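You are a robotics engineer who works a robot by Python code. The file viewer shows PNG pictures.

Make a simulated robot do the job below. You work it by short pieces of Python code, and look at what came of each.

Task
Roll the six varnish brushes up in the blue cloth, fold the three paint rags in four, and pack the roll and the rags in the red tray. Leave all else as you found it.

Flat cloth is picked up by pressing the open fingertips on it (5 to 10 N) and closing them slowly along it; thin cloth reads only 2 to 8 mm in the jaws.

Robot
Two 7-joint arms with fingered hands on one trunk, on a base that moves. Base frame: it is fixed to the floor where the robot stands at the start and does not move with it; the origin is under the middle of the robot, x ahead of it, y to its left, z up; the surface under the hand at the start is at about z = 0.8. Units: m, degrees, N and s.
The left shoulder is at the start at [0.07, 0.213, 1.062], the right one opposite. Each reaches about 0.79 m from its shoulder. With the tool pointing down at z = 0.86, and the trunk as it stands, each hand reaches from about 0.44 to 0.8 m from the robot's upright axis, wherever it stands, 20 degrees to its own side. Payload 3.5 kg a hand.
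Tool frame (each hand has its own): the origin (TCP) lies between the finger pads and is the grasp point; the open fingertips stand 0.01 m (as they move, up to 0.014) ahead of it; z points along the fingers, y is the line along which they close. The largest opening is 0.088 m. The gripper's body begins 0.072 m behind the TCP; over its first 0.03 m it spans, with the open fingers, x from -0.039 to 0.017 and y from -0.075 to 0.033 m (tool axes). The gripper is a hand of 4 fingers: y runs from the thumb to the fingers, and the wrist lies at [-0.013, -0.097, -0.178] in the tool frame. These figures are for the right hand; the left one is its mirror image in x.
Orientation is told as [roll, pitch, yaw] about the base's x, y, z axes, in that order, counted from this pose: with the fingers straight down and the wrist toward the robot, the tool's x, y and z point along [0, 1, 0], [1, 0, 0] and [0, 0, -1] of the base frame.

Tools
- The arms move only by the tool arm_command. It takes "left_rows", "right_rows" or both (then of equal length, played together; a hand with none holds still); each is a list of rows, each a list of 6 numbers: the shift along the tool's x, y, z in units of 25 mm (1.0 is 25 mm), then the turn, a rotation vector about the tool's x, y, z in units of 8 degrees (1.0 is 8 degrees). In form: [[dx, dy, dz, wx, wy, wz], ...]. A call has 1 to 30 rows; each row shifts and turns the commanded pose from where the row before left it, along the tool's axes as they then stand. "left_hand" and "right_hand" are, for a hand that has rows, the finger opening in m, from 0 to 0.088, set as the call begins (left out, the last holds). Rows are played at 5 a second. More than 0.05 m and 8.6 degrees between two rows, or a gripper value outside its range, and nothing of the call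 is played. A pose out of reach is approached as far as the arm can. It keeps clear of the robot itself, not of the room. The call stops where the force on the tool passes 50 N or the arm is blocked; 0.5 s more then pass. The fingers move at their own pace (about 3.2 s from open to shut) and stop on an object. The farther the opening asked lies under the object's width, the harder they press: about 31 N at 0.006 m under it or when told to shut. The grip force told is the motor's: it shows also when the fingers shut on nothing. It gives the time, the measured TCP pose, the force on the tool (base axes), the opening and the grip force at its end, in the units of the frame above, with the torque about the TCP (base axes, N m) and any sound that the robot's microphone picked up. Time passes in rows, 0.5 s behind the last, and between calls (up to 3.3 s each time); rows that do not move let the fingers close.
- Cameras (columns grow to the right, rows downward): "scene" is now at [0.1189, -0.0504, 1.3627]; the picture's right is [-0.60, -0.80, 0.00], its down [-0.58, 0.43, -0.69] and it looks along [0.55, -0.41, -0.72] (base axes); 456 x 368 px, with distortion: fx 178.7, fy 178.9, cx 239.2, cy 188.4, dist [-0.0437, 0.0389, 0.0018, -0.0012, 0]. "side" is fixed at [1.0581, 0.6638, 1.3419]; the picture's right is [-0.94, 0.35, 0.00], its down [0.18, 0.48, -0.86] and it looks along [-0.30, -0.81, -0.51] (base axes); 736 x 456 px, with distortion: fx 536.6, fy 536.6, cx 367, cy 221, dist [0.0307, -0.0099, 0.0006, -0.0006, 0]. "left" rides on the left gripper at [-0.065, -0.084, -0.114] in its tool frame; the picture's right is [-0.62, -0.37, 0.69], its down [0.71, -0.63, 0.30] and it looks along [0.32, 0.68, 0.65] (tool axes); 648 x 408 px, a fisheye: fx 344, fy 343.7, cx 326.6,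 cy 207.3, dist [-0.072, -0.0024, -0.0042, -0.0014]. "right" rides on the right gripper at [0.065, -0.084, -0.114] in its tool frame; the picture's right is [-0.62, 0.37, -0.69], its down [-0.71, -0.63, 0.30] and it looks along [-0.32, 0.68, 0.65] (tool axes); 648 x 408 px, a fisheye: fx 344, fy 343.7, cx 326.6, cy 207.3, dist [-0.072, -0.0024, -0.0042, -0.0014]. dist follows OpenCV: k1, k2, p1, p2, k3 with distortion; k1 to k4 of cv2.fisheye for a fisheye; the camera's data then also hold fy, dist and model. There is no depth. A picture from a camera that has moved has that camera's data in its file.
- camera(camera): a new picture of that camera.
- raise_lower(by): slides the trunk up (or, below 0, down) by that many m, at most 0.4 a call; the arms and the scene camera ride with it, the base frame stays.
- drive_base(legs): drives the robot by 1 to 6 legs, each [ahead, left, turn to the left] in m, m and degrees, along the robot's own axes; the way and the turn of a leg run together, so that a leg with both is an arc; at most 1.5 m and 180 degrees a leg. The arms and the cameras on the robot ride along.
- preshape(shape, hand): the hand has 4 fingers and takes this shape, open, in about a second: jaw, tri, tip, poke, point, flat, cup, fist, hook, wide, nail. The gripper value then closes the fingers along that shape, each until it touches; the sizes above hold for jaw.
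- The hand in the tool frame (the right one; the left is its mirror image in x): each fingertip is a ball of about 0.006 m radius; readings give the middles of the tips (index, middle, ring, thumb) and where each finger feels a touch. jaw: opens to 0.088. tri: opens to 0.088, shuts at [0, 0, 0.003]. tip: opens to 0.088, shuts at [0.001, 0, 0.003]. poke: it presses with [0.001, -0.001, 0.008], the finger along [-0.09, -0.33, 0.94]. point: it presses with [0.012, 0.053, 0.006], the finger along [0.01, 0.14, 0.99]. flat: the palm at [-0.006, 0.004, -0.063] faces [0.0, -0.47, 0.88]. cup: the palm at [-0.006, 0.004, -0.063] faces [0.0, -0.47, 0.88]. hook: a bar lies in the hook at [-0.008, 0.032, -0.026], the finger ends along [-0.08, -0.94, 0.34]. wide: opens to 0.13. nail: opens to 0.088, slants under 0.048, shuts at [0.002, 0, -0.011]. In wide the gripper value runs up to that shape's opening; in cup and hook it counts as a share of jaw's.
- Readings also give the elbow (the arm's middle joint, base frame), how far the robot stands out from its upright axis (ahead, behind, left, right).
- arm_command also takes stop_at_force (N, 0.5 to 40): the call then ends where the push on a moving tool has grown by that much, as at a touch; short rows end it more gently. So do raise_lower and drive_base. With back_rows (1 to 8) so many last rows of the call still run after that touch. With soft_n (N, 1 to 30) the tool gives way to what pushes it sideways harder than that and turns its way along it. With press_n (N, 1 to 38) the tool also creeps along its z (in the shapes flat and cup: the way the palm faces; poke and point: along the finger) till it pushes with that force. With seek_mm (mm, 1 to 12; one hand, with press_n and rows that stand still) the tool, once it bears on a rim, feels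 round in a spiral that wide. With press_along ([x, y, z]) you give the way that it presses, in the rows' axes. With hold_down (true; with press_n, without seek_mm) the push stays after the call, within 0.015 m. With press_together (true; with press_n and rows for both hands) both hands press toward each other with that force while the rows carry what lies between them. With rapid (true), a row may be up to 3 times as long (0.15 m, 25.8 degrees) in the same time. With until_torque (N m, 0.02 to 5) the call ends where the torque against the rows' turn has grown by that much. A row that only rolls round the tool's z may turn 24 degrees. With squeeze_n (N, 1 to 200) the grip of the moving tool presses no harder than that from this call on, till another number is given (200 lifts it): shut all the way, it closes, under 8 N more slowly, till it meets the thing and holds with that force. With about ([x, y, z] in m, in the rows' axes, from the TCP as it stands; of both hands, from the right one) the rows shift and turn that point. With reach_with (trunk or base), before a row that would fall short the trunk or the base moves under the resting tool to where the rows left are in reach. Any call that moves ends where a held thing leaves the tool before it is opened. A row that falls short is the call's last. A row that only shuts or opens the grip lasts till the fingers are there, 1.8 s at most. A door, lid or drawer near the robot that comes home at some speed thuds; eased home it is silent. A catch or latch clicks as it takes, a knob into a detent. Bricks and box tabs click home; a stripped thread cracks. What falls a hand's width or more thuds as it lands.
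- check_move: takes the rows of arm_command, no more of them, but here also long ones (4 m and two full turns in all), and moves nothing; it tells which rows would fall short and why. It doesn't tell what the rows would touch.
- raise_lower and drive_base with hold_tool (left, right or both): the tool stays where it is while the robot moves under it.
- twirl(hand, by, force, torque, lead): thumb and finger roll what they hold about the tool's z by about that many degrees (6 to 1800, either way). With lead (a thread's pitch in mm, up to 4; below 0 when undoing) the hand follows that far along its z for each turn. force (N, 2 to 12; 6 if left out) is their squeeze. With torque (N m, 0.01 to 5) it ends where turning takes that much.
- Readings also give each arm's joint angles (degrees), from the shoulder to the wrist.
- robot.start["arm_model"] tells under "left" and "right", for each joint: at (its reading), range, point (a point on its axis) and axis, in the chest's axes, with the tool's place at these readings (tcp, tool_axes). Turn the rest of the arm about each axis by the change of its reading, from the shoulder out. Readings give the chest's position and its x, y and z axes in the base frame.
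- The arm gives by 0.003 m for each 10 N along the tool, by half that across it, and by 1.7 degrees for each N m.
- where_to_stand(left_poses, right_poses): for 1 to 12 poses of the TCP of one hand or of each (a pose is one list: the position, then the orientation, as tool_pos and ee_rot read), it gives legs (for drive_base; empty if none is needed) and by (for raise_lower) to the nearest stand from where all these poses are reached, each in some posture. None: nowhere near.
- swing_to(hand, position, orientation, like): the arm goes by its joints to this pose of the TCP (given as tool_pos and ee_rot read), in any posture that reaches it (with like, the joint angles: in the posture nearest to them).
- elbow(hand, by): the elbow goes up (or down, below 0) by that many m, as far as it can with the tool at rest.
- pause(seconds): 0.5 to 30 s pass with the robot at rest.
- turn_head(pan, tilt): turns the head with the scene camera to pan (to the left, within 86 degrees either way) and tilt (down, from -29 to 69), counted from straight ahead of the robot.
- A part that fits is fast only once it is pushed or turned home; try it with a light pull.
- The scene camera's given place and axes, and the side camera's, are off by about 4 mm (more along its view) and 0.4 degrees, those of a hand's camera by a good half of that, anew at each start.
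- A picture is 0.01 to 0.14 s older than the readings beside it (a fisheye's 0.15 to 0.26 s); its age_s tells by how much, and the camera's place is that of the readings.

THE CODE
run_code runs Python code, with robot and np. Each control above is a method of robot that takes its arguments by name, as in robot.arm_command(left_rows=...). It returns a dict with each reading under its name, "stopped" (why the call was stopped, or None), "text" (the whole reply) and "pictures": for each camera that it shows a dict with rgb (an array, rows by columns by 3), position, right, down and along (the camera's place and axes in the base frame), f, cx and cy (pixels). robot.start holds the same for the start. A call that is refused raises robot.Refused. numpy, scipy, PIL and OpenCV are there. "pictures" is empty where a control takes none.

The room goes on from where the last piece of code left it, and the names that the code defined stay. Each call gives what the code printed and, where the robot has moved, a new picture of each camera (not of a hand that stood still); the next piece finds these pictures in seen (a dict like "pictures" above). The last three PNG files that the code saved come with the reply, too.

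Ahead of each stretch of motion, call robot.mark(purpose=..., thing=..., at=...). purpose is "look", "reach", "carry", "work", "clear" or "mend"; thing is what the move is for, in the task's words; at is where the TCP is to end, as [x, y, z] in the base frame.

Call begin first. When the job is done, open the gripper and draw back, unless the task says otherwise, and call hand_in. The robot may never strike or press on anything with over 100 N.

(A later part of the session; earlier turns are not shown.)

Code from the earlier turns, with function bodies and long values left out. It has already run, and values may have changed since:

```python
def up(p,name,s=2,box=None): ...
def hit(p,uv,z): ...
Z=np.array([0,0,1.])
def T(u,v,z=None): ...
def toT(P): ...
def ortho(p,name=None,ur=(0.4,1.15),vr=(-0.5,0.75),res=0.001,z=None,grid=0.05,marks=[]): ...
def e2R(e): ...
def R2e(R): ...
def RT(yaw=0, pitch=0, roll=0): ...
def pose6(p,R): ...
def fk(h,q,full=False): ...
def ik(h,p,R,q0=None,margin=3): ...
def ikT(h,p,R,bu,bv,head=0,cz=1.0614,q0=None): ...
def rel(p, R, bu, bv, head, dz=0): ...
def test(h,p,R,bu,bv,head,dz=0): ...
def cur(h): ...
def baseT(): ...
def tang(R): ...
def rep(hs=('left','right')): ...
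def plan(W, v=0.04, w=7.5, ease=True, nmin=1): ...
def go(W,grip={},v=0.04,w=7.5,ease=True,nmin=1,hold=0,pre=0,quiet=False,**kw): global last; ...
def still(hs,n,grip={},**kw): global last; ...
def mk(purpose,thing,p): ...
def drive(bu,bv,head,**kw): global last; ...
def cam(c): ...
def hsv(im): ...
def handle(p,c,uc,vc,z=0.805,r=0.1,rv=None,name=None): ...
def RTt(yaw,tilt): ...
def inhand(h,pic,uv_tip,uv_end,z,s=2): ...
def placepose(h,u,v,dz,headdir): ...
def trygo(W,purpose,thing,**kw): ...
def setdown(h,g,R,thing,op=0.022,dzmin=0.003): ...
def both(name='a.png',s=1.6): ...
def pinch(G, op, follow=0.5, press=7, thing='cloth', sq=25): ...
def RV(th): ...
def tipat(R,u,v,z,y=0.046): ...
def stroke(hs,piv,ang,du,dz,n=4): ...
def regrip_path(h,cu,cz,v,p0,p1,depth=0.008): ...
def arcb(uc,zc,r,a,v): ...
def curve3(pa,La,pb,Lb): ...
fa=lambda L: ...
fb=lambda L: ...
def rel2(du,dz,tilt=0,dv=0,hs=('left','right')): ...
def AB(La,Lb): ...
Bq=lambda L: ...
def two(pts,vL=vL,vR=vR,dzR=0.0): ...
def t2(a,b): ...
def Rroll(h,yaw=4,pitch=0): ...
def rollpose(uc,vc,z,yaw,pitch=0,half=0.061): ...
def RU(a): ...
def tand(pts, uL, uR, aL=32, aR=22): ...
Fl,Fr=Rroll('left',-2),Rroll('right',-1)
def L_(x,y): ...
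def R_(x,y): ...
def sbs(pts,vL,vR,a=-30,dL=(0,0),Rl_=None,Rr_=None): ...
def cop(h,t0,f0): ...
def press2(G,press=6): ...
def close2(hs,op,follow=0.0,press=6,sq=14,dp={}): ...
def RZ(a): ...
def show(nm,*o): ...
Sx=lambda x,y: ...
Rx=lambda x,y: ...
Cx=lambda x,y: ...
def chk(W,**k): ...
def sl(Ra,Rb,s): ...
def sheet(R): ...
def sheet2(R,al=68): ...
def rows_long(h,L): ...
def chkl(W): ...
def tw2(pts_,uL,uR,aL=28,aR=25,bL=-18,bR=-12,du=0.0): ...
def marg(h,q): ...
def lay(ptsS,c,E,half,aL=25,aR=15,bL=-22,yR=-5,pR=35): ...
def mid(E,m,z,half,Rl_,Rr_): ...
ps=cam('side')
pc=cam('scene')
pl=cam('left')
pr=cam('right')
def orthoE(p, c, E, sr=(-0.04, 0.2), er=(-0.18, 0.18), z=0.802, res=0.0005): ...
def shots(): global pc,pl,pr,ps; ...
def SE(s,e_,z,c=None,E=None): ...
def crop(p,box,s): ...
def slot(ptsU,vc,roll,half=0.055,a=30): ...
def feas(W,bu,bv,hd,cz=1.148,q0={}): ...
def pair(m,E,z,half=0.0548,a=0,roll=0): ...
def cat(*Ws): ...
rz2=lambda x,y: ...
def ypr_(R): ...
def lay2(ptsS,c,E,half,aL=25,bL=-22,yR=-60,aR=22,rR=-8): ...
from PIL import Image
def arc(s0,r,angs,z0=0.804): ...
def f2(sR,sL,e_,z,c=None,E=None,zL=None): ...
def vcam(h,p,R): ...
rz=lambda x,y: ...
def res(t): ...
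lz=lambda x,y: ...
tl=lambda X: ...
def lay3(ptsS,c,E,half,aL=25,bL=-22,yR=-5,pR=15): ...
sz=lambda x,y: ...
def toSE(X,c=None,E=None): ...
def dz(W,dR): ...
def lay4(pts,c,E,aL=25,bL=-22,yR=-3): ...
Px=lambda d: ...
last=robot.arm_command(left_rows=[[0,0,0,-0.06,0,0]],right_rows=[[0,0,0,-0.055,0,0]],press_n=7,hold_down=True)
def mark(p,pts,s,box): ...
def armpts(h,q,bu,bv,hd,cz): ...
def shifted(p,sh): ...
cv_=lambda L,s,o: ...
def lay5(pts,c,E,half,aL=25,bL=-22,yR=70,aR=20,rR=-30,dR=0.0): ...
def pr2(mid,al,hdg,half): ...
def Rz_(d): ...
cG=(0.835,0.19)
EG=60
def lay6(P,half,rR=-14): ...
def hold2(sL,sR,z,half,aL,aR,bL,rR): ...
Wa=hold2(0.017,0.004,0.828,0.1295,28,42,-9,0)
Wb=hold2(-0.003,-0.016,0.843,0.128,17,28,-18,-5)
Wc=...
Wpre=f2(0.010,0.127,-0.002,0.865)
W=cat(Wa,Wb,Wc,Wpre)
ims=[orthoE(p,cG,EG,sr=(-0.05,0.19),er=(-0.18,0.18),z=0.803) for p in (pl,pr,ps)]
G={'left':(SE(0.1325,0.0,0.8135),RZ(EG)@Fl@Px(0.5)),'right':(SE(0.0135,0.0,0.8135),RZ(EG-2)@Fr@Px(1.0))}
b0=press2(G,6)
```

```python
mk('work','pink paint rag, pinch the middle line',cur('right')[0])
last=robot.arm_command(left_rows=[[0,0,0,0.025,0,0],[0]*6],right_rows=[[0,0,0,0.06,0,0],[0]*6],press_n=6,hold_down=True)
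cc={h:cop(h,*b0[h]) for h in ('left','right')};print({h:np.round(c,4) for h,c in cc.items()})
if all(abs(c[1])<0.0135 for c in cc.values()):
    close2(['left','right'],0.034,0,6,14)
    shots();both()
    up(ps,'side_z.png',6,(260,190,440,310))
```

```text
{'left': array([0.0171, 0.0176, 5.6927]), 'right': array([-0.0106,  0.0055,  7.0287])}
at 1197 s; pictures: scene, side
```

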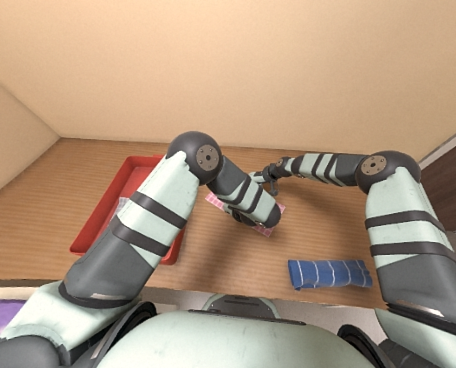

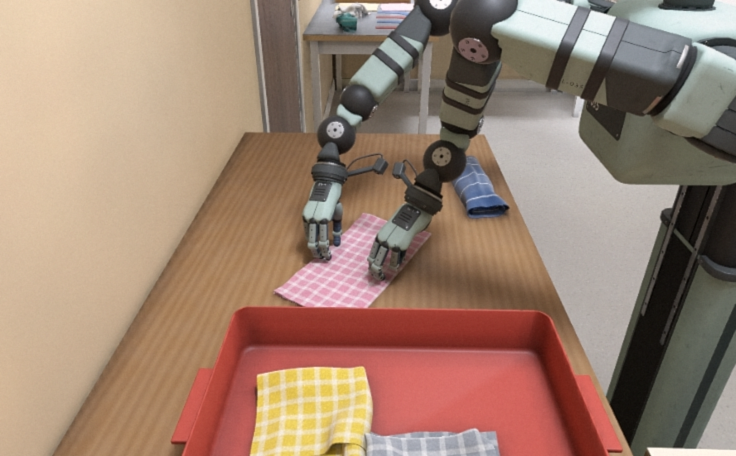

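```python
last=robot.arm_command(left_rows=[[0,0,0,-0.025,0,0],[0]*6],right_rows=[[0]*6,[0]*6],press_n=6,hold_down=True)
cc={h:cop(h,*b0[h]) for h in ('left','right')};print({h:np.round(c,4) for h,c in cc.items()})
if all(abs(c[1])<0.016 for c in cc.values()):
    close2(['left','right'],0.034,0,6,14)
    shots();both()
    up(ps,'side_z.png',6,(260,190,440,310))
```

```text
{'left': array([0.0145, 0.0179, 6.7566]), 'right': array([-0.0089,  0.0042,  4.6591])}
at 1198 s; pictures: scene, side
```

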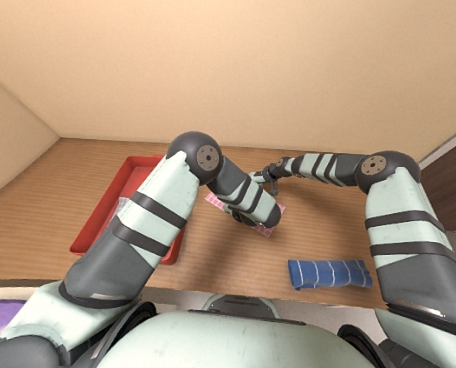

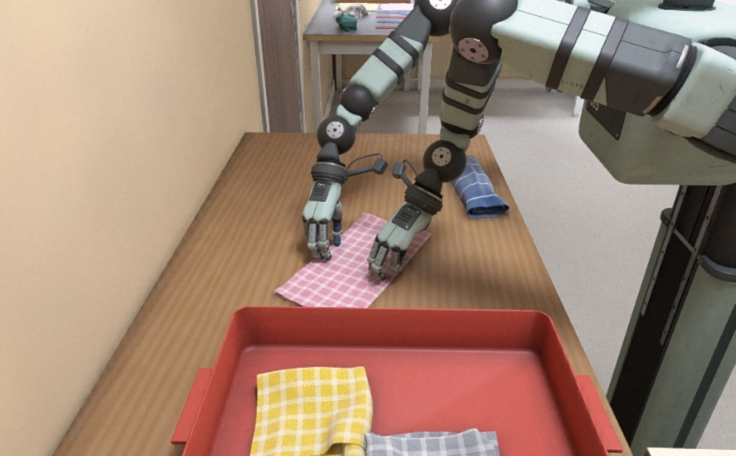

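```python
last=robot.arm_command(left_rows=[[0,0,0,-0.055,0,0],[0]*6],right_rows=[[0]*6,[0]*6],press_n=6,hold_down=True)
cc={h:cop(h,*b0[h]) for h in ('left','right')};print({h:np.round(c,4) for h,c in cc.items()})
if all(abs(c[1])<0.017 for c in cc.values()):
    close2(['left','right'],0.034,0,6,14)
    shots();both()
    up(ps,'side_z.png',6,(260,190,440,310))
```

```text
{'left': array([ 0.0142, -0.0048,  5.7189]), 'right': array([-0.0089,  0.0023,  6.0984])}
L t 1203.5 uvz [0.7212 0.2548 0.8098] ypr [51.1  1.1 -7.2] F [-0.8, -1.0, 5.2] gap 0.0 grip 13.6 q [109, -19, 43, 100, 71, 6, 78] {}
R t 1203.5 uvz [0.8232 0.1979 0.8109] ypr [67.1  0.5  7. ] F [-0.2, 1.3, 6.2] gap 0.0 grip 13.8 q [101, 9, 33, 72, -3, -24, -67] {}
left [[-0.0101, 0.0019, 0.0034], [0.0071, 0.0021, 0.0011], [0.021, -0.0026, -0.0552], [-0.001, -0.0092, 0.0032]]
right [[0.0067, 0.0036, 0.0041], [-0.0069, 0.0028, 0.0029], [-0.0207, -0.0045, -0.0551], [0.0011, -0.0091, 0.0046]]
at 1204 s; pictures: scene, right, left, side, a.png, side_z.png
```

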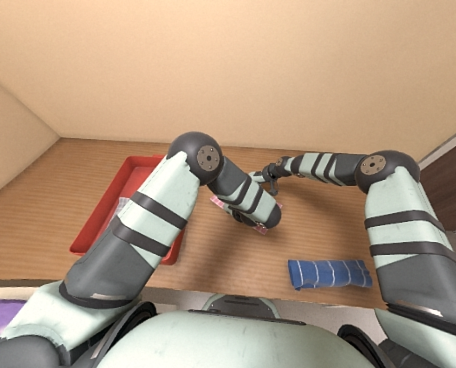

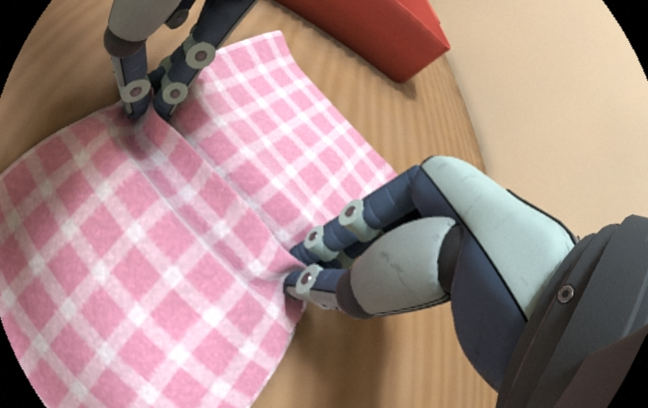

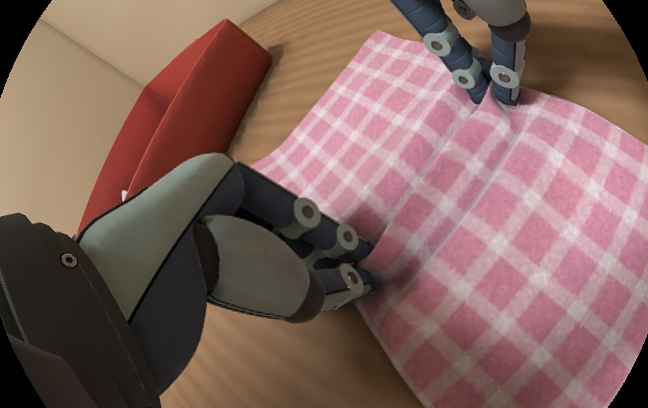

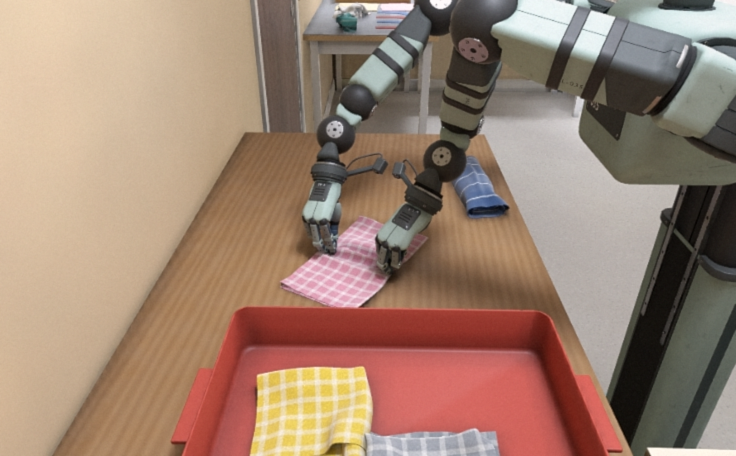

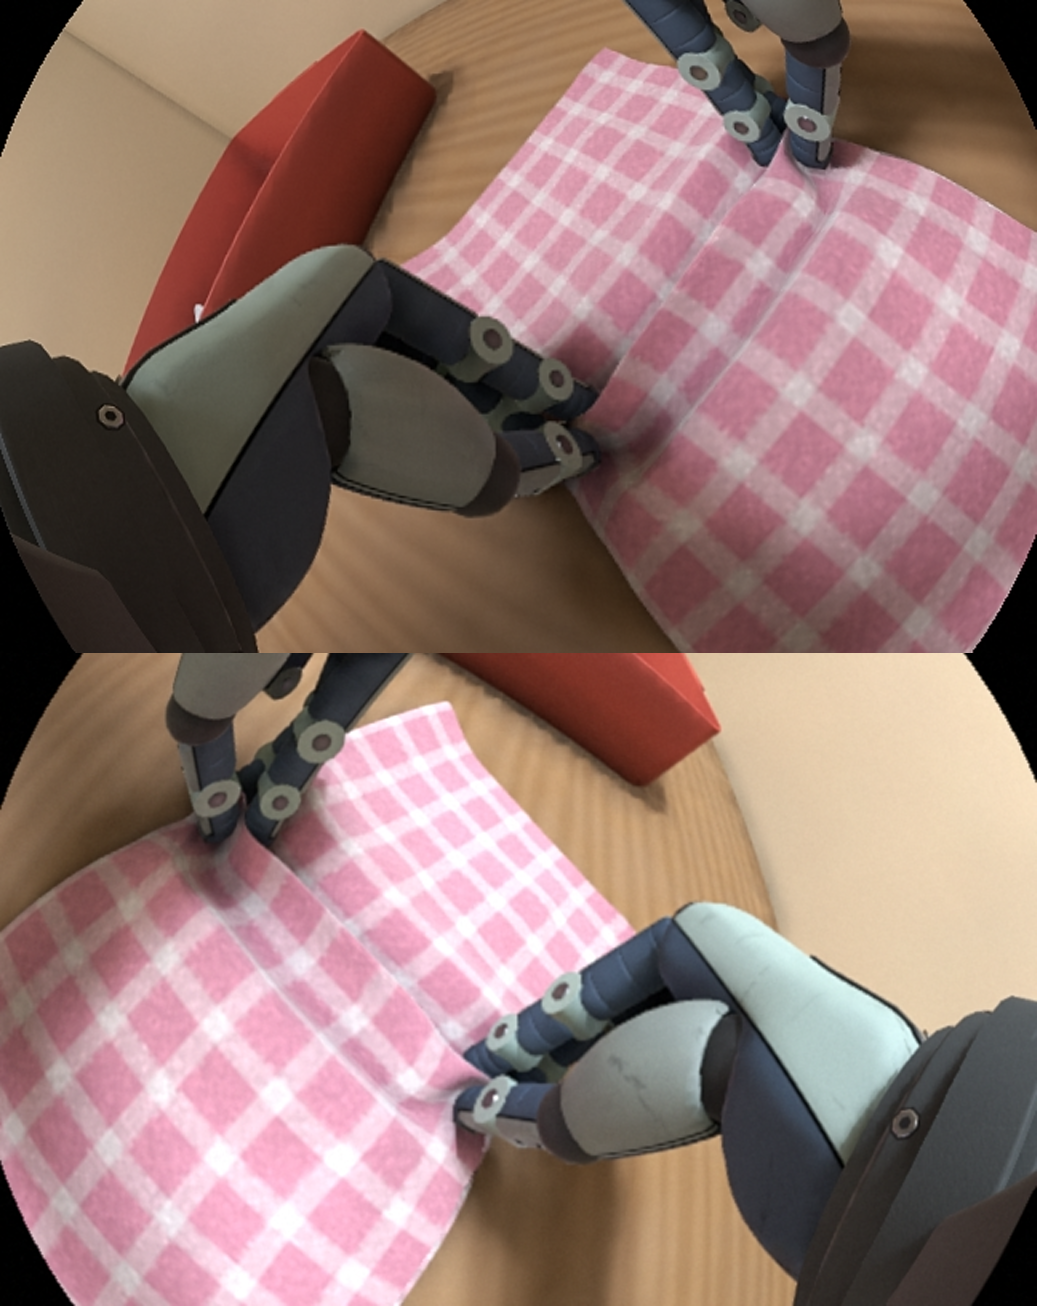

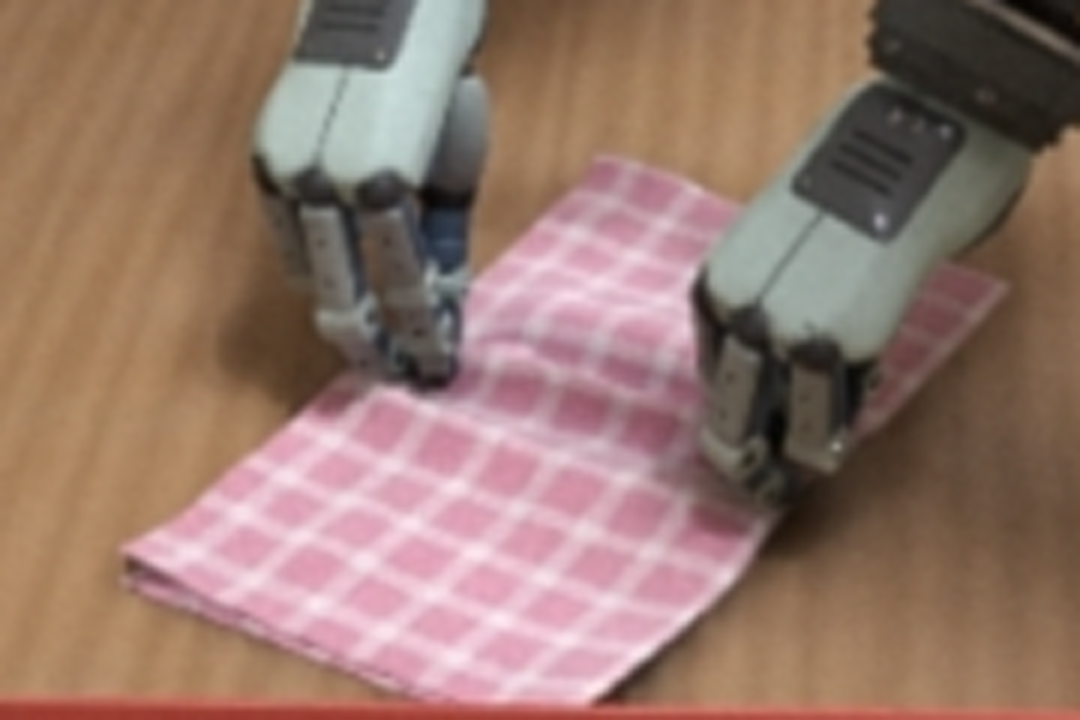

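```python
pL,RL=cur('left');pR,RR=cur('right');hf=np.linalg.norm((pL-pR)[:2])/2;print(hf)
W={'left':[(pL+0.02*Z,RL),(pL+0.055*Z,RL)],'right':[(pR+0.02*Z,RR),(pR+0.054*Z,RR)]}
ok=trygo(W,'work','pink paint rag, second fold',v=[0.008,0.014])
print(last['left_fingertips'],last['right_fingertips'])
shots();both()
up(ps,'side_z.png',7,(270,180,430,310))
```

```text
0.05837398821392969
L t 1205.2 uvz [0.721  0.2553 0.862 ] ypr [51.1  1.1 -6.9] F [-0.8, -0.7, -0.9] gap 0.0 grip 14.2 q [117, -16, 49, 106, 73, 1, 77] {}
R t 1205.2 uvz [0.8223 0.1982 0.8613] ypr [67.   0.4  7.1] F [0.7, 1.5, 0.1] gap 0.0 grip 14.4 q [109, 10, 34, 77, -2, -25, -65] {}
[[-0.0101, 0.0019, 0.0034], [0.0071, 0.0021, 0.0011], [0.021, -0.0026, -0.0552], [-0.001, -0.0092, 0.0032]] [[0.0032, 0.0032, 0.0038], [-0.007, 0.0017, 0.0027], [-0.0207, -0.0045, -0.0551], [-0.0006, -0.01, 0.0042]]
at 1205 s; pictures: scene, right, left, side, a.png, side_z.png
```

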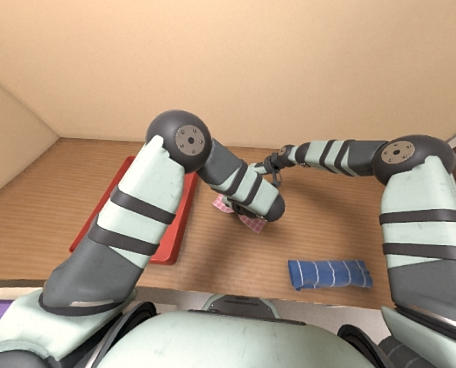

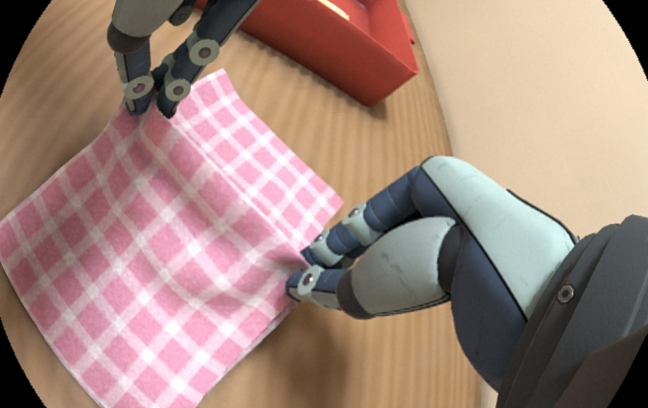

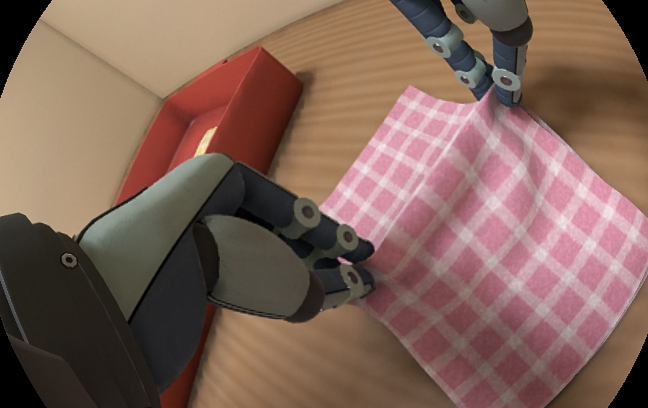

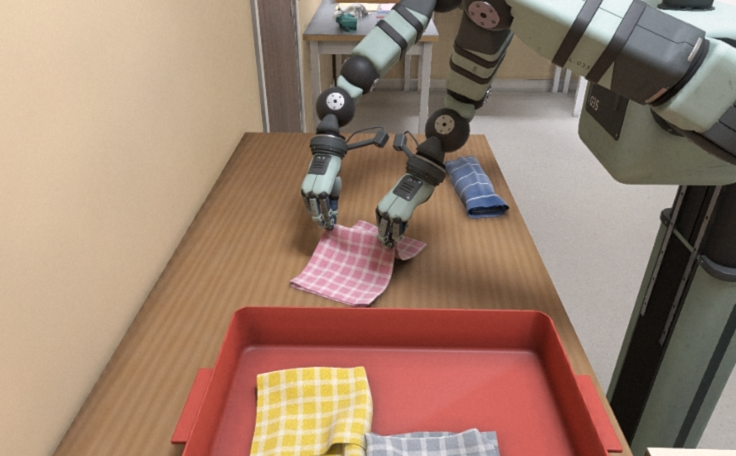

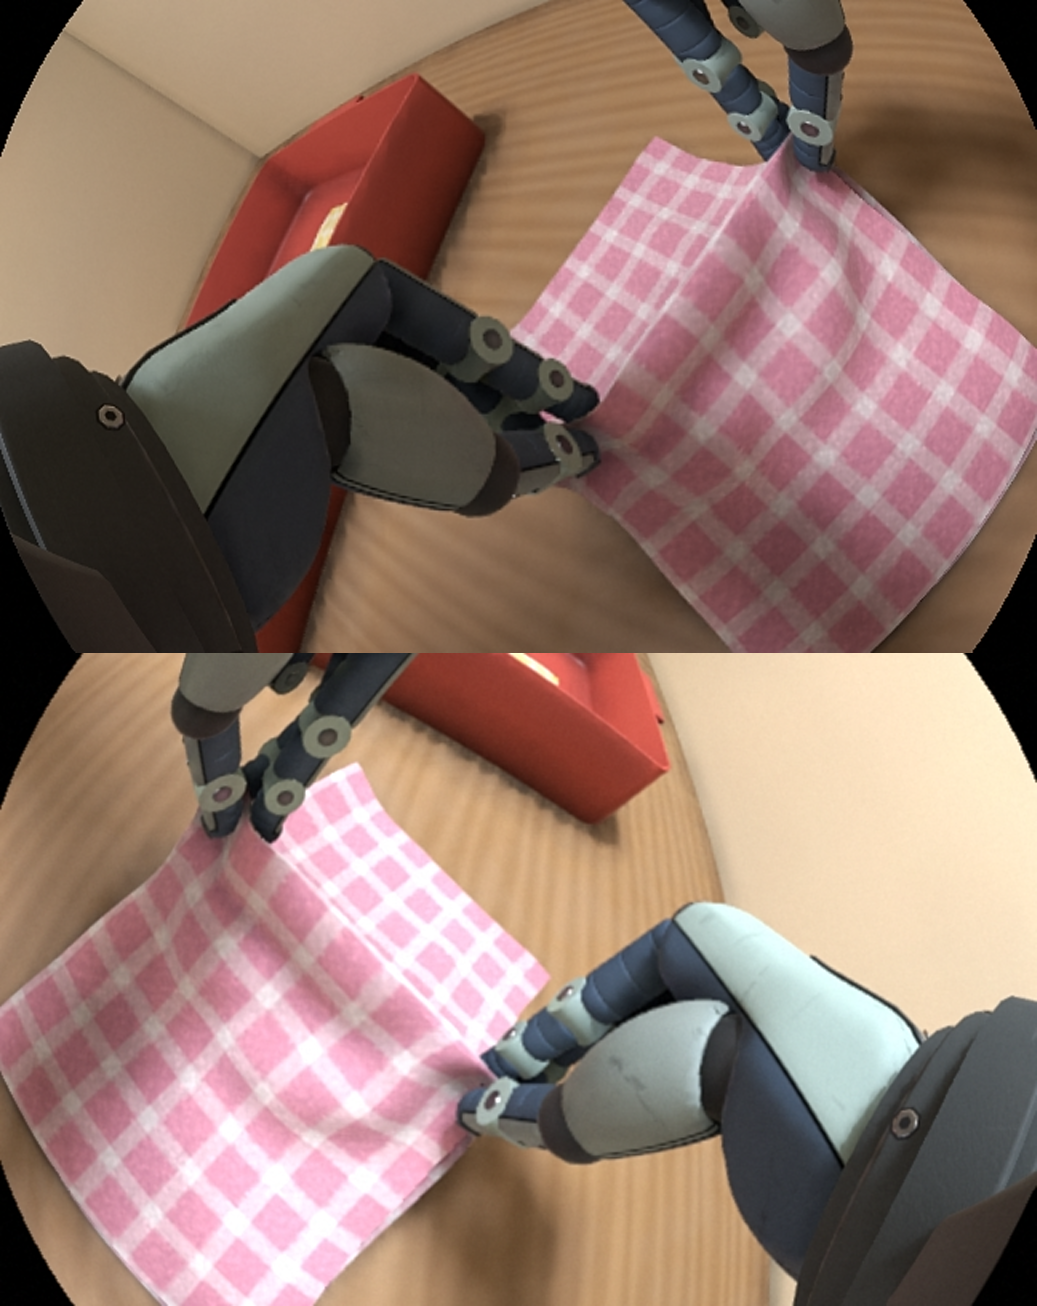

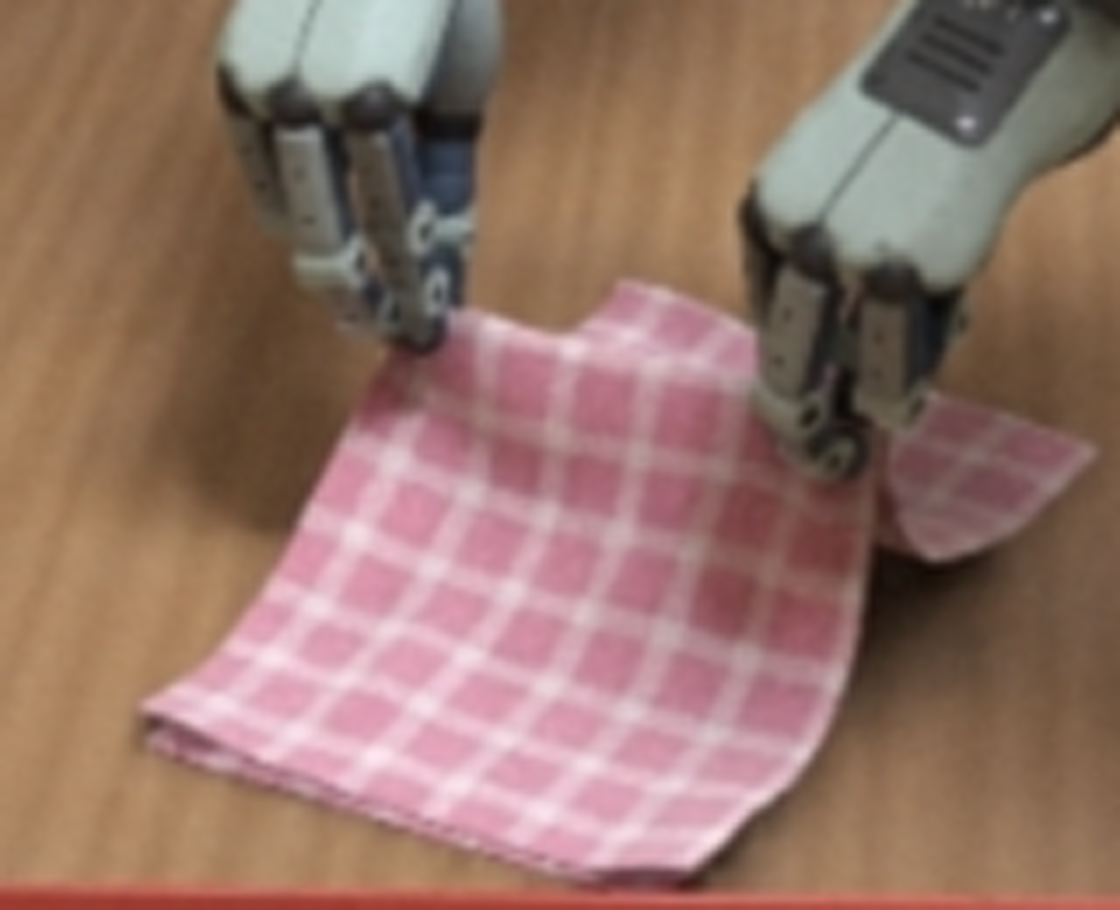

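```python
hf=0.0586
m=toT((cur('left')[0]+cur('right')[0])/2)[:2]
Wl=cat(pair(m,EG,0.94,half=hf),pair((0.762,0.24),50,0.995,half=hf),pair((0.70,0.27),18,1.04,half=hf,a=4,roll=-4),pair((0.632,0.293),-22,1.05,half=hf,a=11,roll=-12))
ok=trygo(Wl,'carry','pink paint rag',v=[0.015,0.02,0.022,0.022],w=6)
print(last['left_fingertips'],last['right_fingertips'])
if ok and last['left_gripper_force']>11 and last['right_gripper_force']>11:
    mk('carry','pink paint rag',T(0.562,0.535,1.05))
    drive(0.257,0.323,22)
    rep();print(last['left_fingertips'],last['right_fingertips'])
shots();both()
up(ps,'side_z.png',3,(330,100,660,456))
```

```text
L t 1210.5 uvz [0.6529 0.3471 1.0495] ypr [-30.7  -9.  -20.5] F [-0.7, 0.3, -1.3] gap 0.0 grip 13.8 q [146, 57, 54, 130, 46, -22, -31] {}
R t 1210.5 uvz [0.6106 0.2396 1.0505] ypr [-13.2 -12.7  -2.9] F [0.9, 1.6, -0.3] gap 0.0 grip 13.6 q [157, -5, 68, 118, 54, -31, 42] {}
[[-0.0101, 0.0019, 0.0034], [0.0071, 0.0006, 0.0021], [0.021, -0.0026, -0.0552], [-0.0017, -0.008, 0.0033]] [[0.0034, 0.0027, 0.004], [-0.0061, 0.0021, 0.003], [-0.0207, -0.0045, -0.0551], [-0.0006, -0.01, 0.0042]]
base [ 0.2561  0.3282 22.2   ] None chest z 1.1472
L t 1212.7 uvz [0.5571 0.6    1.0497] ypr [ -8.   -8.9 -20.6] F [-0.6, -0.5, -1.7] gap 0.0 grip 13.9 q [146, 57, 54, 130, 46, -22, -31] {}
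R t 1212.7 uvz [0.559  0.4845 1.0493] ypr [  9.6 -12.7  -3.3] F [0.0, 1.9, 0.0] gap 0.0 grip 14.1 q [157, -6, 68, 117, 54, -31, 42] {}
[[-0.0101, 0.0019, 0.0034], [0.0076, 0.0018, 0.0024], [0.021, -0.0026, -0.0552], [-0.0017, -0.008, 0.0033]] [[0.0034, 0.0027, 0.004], [-0.0061, 0.0021, 0.003], [-0.0207, -0.0045, -0.0551], [-0.0006, -0.01, 0.0042]]
at 1214 s; pictures: scene, right, left, side, a.png, side_z.png
```

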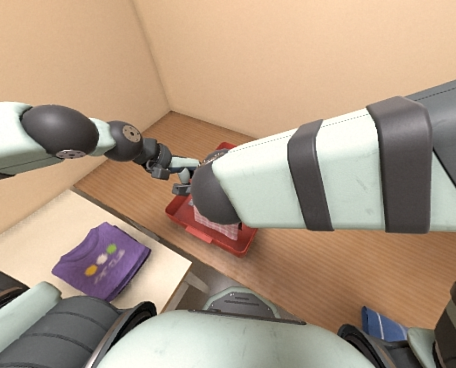

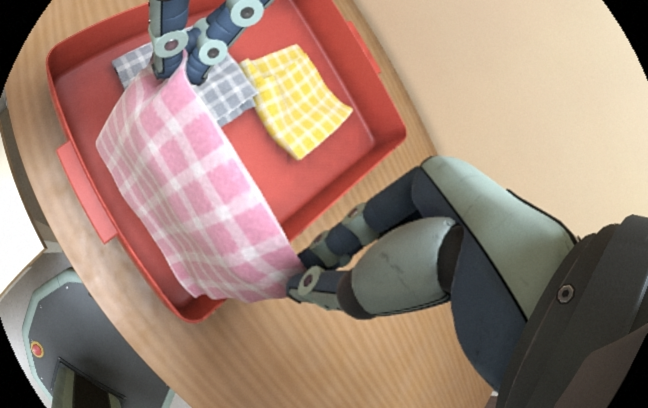

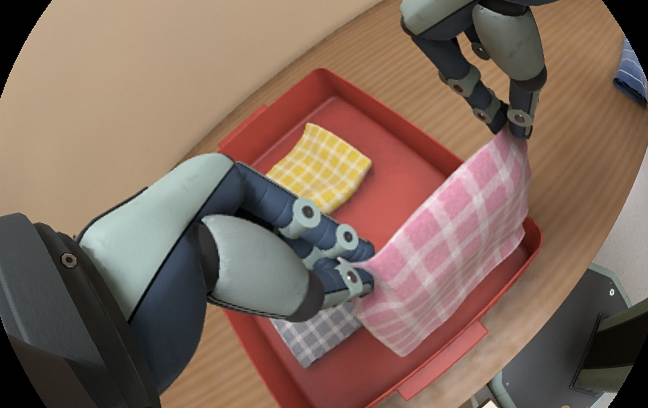

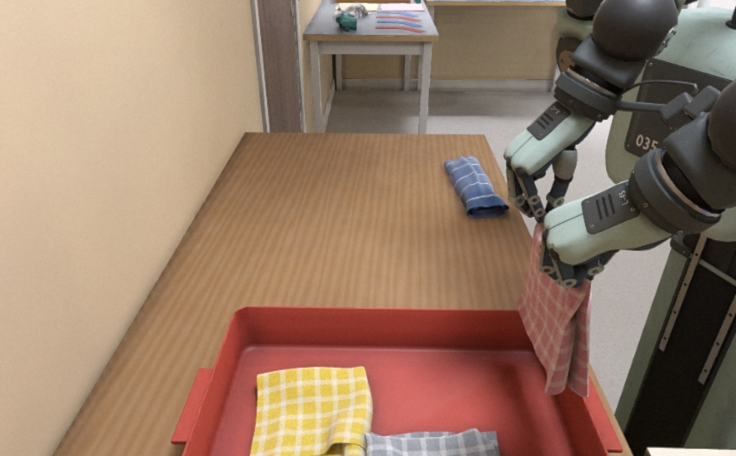

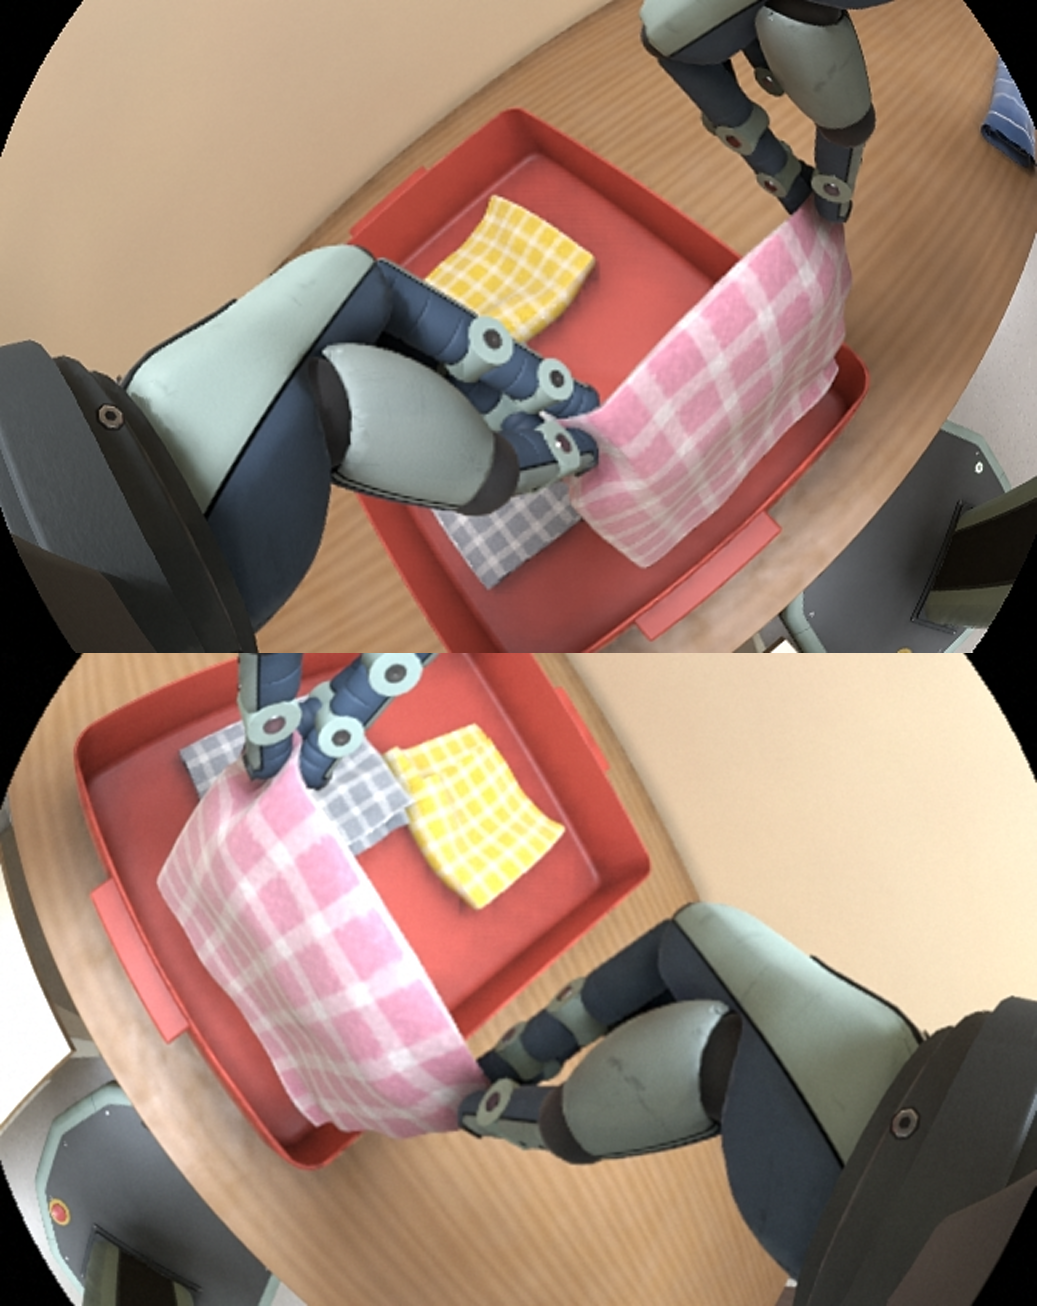

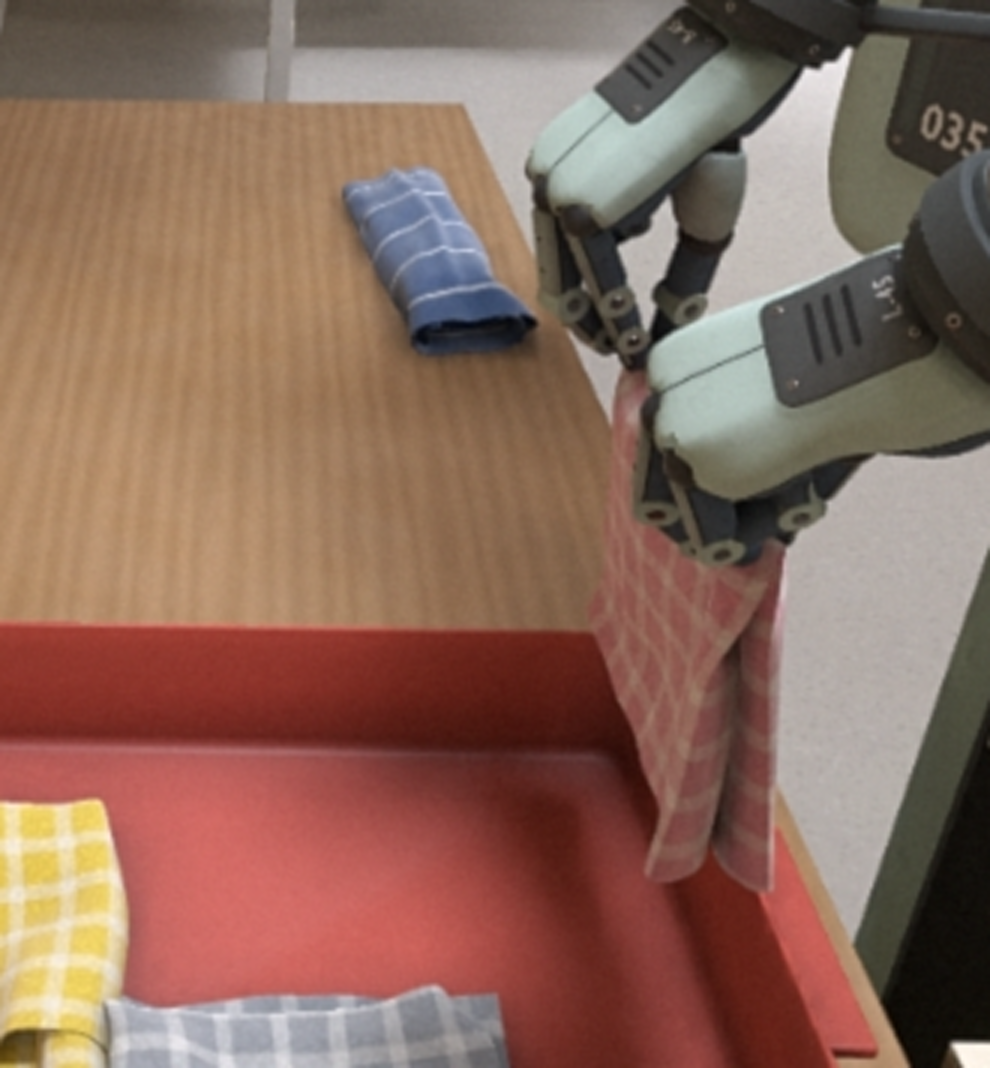

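```python
S_=lambda x,y:cv_([(x,y)],3,(330,100))[0]
show('near crease',(pl,L_(645,567)),(pr,R_(158,882)),(ps,S_(768,890)))
show('near open',(pl,L_(838,372)),(pr,R_(315,1123)))
c=curve3(ps,[S_(648,878),S_(590,615)],pc,[(193,200),(194,222),(237,240),(240,222)])
up(pc,'c.png',8,(160,170,280,265))
a=ortho(pr,None,(0.46,0.96),(0.40,0.80),0.0008,0.803);b=ortho(pl,None,(0.46,0.96),(0.40,0.80),0.0008,0.803);c_=ortho(pr,None,(0.46,0.96),(0.40,0.80),0.0008,0.873)
Image.fromarray(np.hstack([a,b,c_])).save('o.png')
for q in (S_(648,878),S_(590,615),S_(768,890)): print(toT(hit(ps,q,0.915)).round(3))
```

```text
near crease [0.5295 0.6162 0.9093] [0.0021 0.0044 0.0023]
near open [0.5343 0.4694 0.9061] [0.0031 0.0031]
[0.569 0.618 0.915]
[0.556 0.48  0.915]
[0.53  0.622 0.915]
at 1214 s; pictures: c.png, o.png
```

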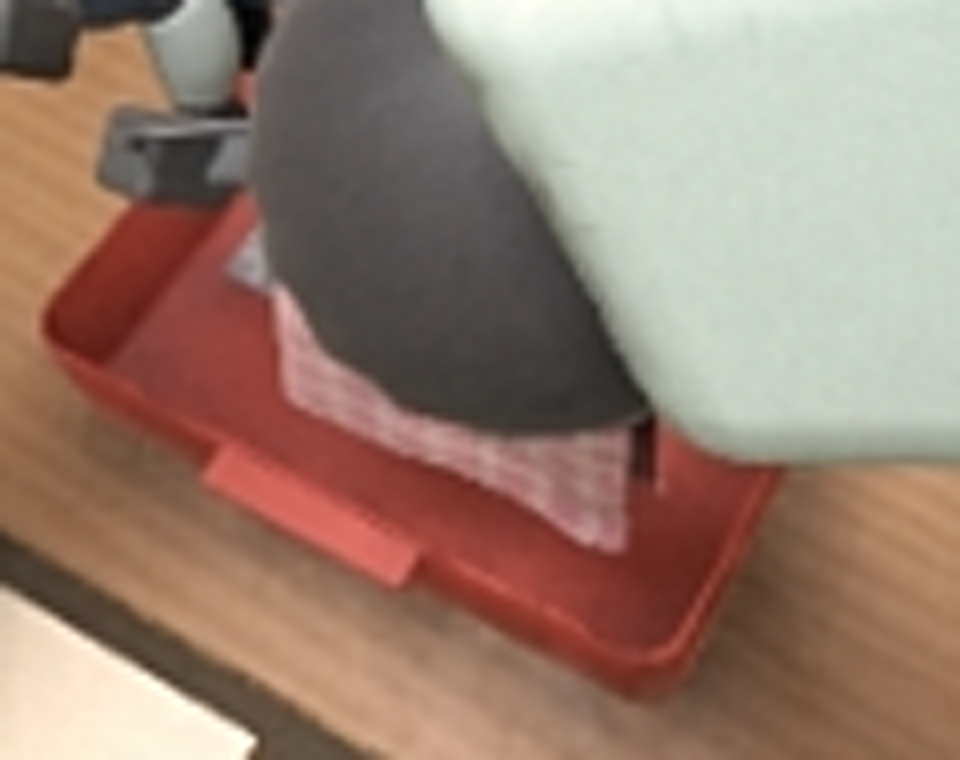

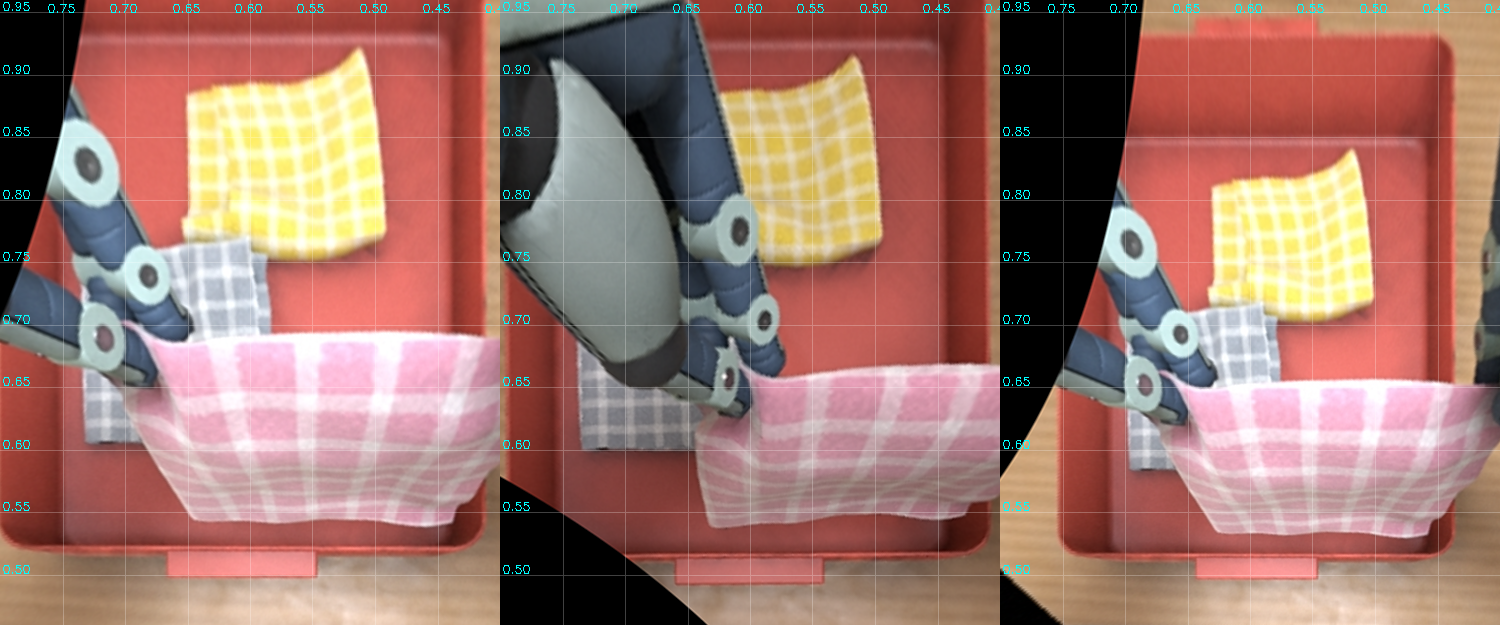

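```python
W=slot([(0.568,0.99,.6),(0.574,0.951,.9),(0.642,0.933,1),(0.685,0.900,1),(0.709,0.859,1),(0.718,0.834,1)],0.537,-20,half=0.058,a=27)
print(chkl(W))
ok=trygo(W,'carry','pink paint rag',v=[0.018,0.014,0.014,0.013,0.011,0.009])
print(last['left_fingertips'],last['right_fingertips'])
shots();both()
up(ps,'side_z.png',4,(330,250,600,456))
```

```text
(True, '')
L t 1220.0 uvz [0.7188 0.5934 0.8341] ypr [ -9.5 -23.5 -31. ] F [-0.8, -0.6, -1.6] gap 0.0 grip 13.7 q [100, 21, 46, 73, 24, -34, -37] {}
R t 1220.0 uvz [0.7195 0.4772 0.835 ] ypr [  9.6 -29.4  -8.4] F [0.2, 2.9, 0.9] gap 0.0 grip 14.0 q [116, -12, 32, 82, 38, -27, 12] {}
[[-0.0101, 0.0019, 0.0034], [0.0074, 0.0007, 0.0024], [0.021, -0.0026, -0.0552], [-0.0017, -0.008, 0.0033]] [[0.0034, 0.0027, 0.004], [-0.0061, 0.0021, 0.003], [-0.0207, -0.0045, -0.0551], [-0.0006, -0.01, 0.0042]]
at 1220 s; pictures: scene, right, left, side, a.png, side_z.png
```

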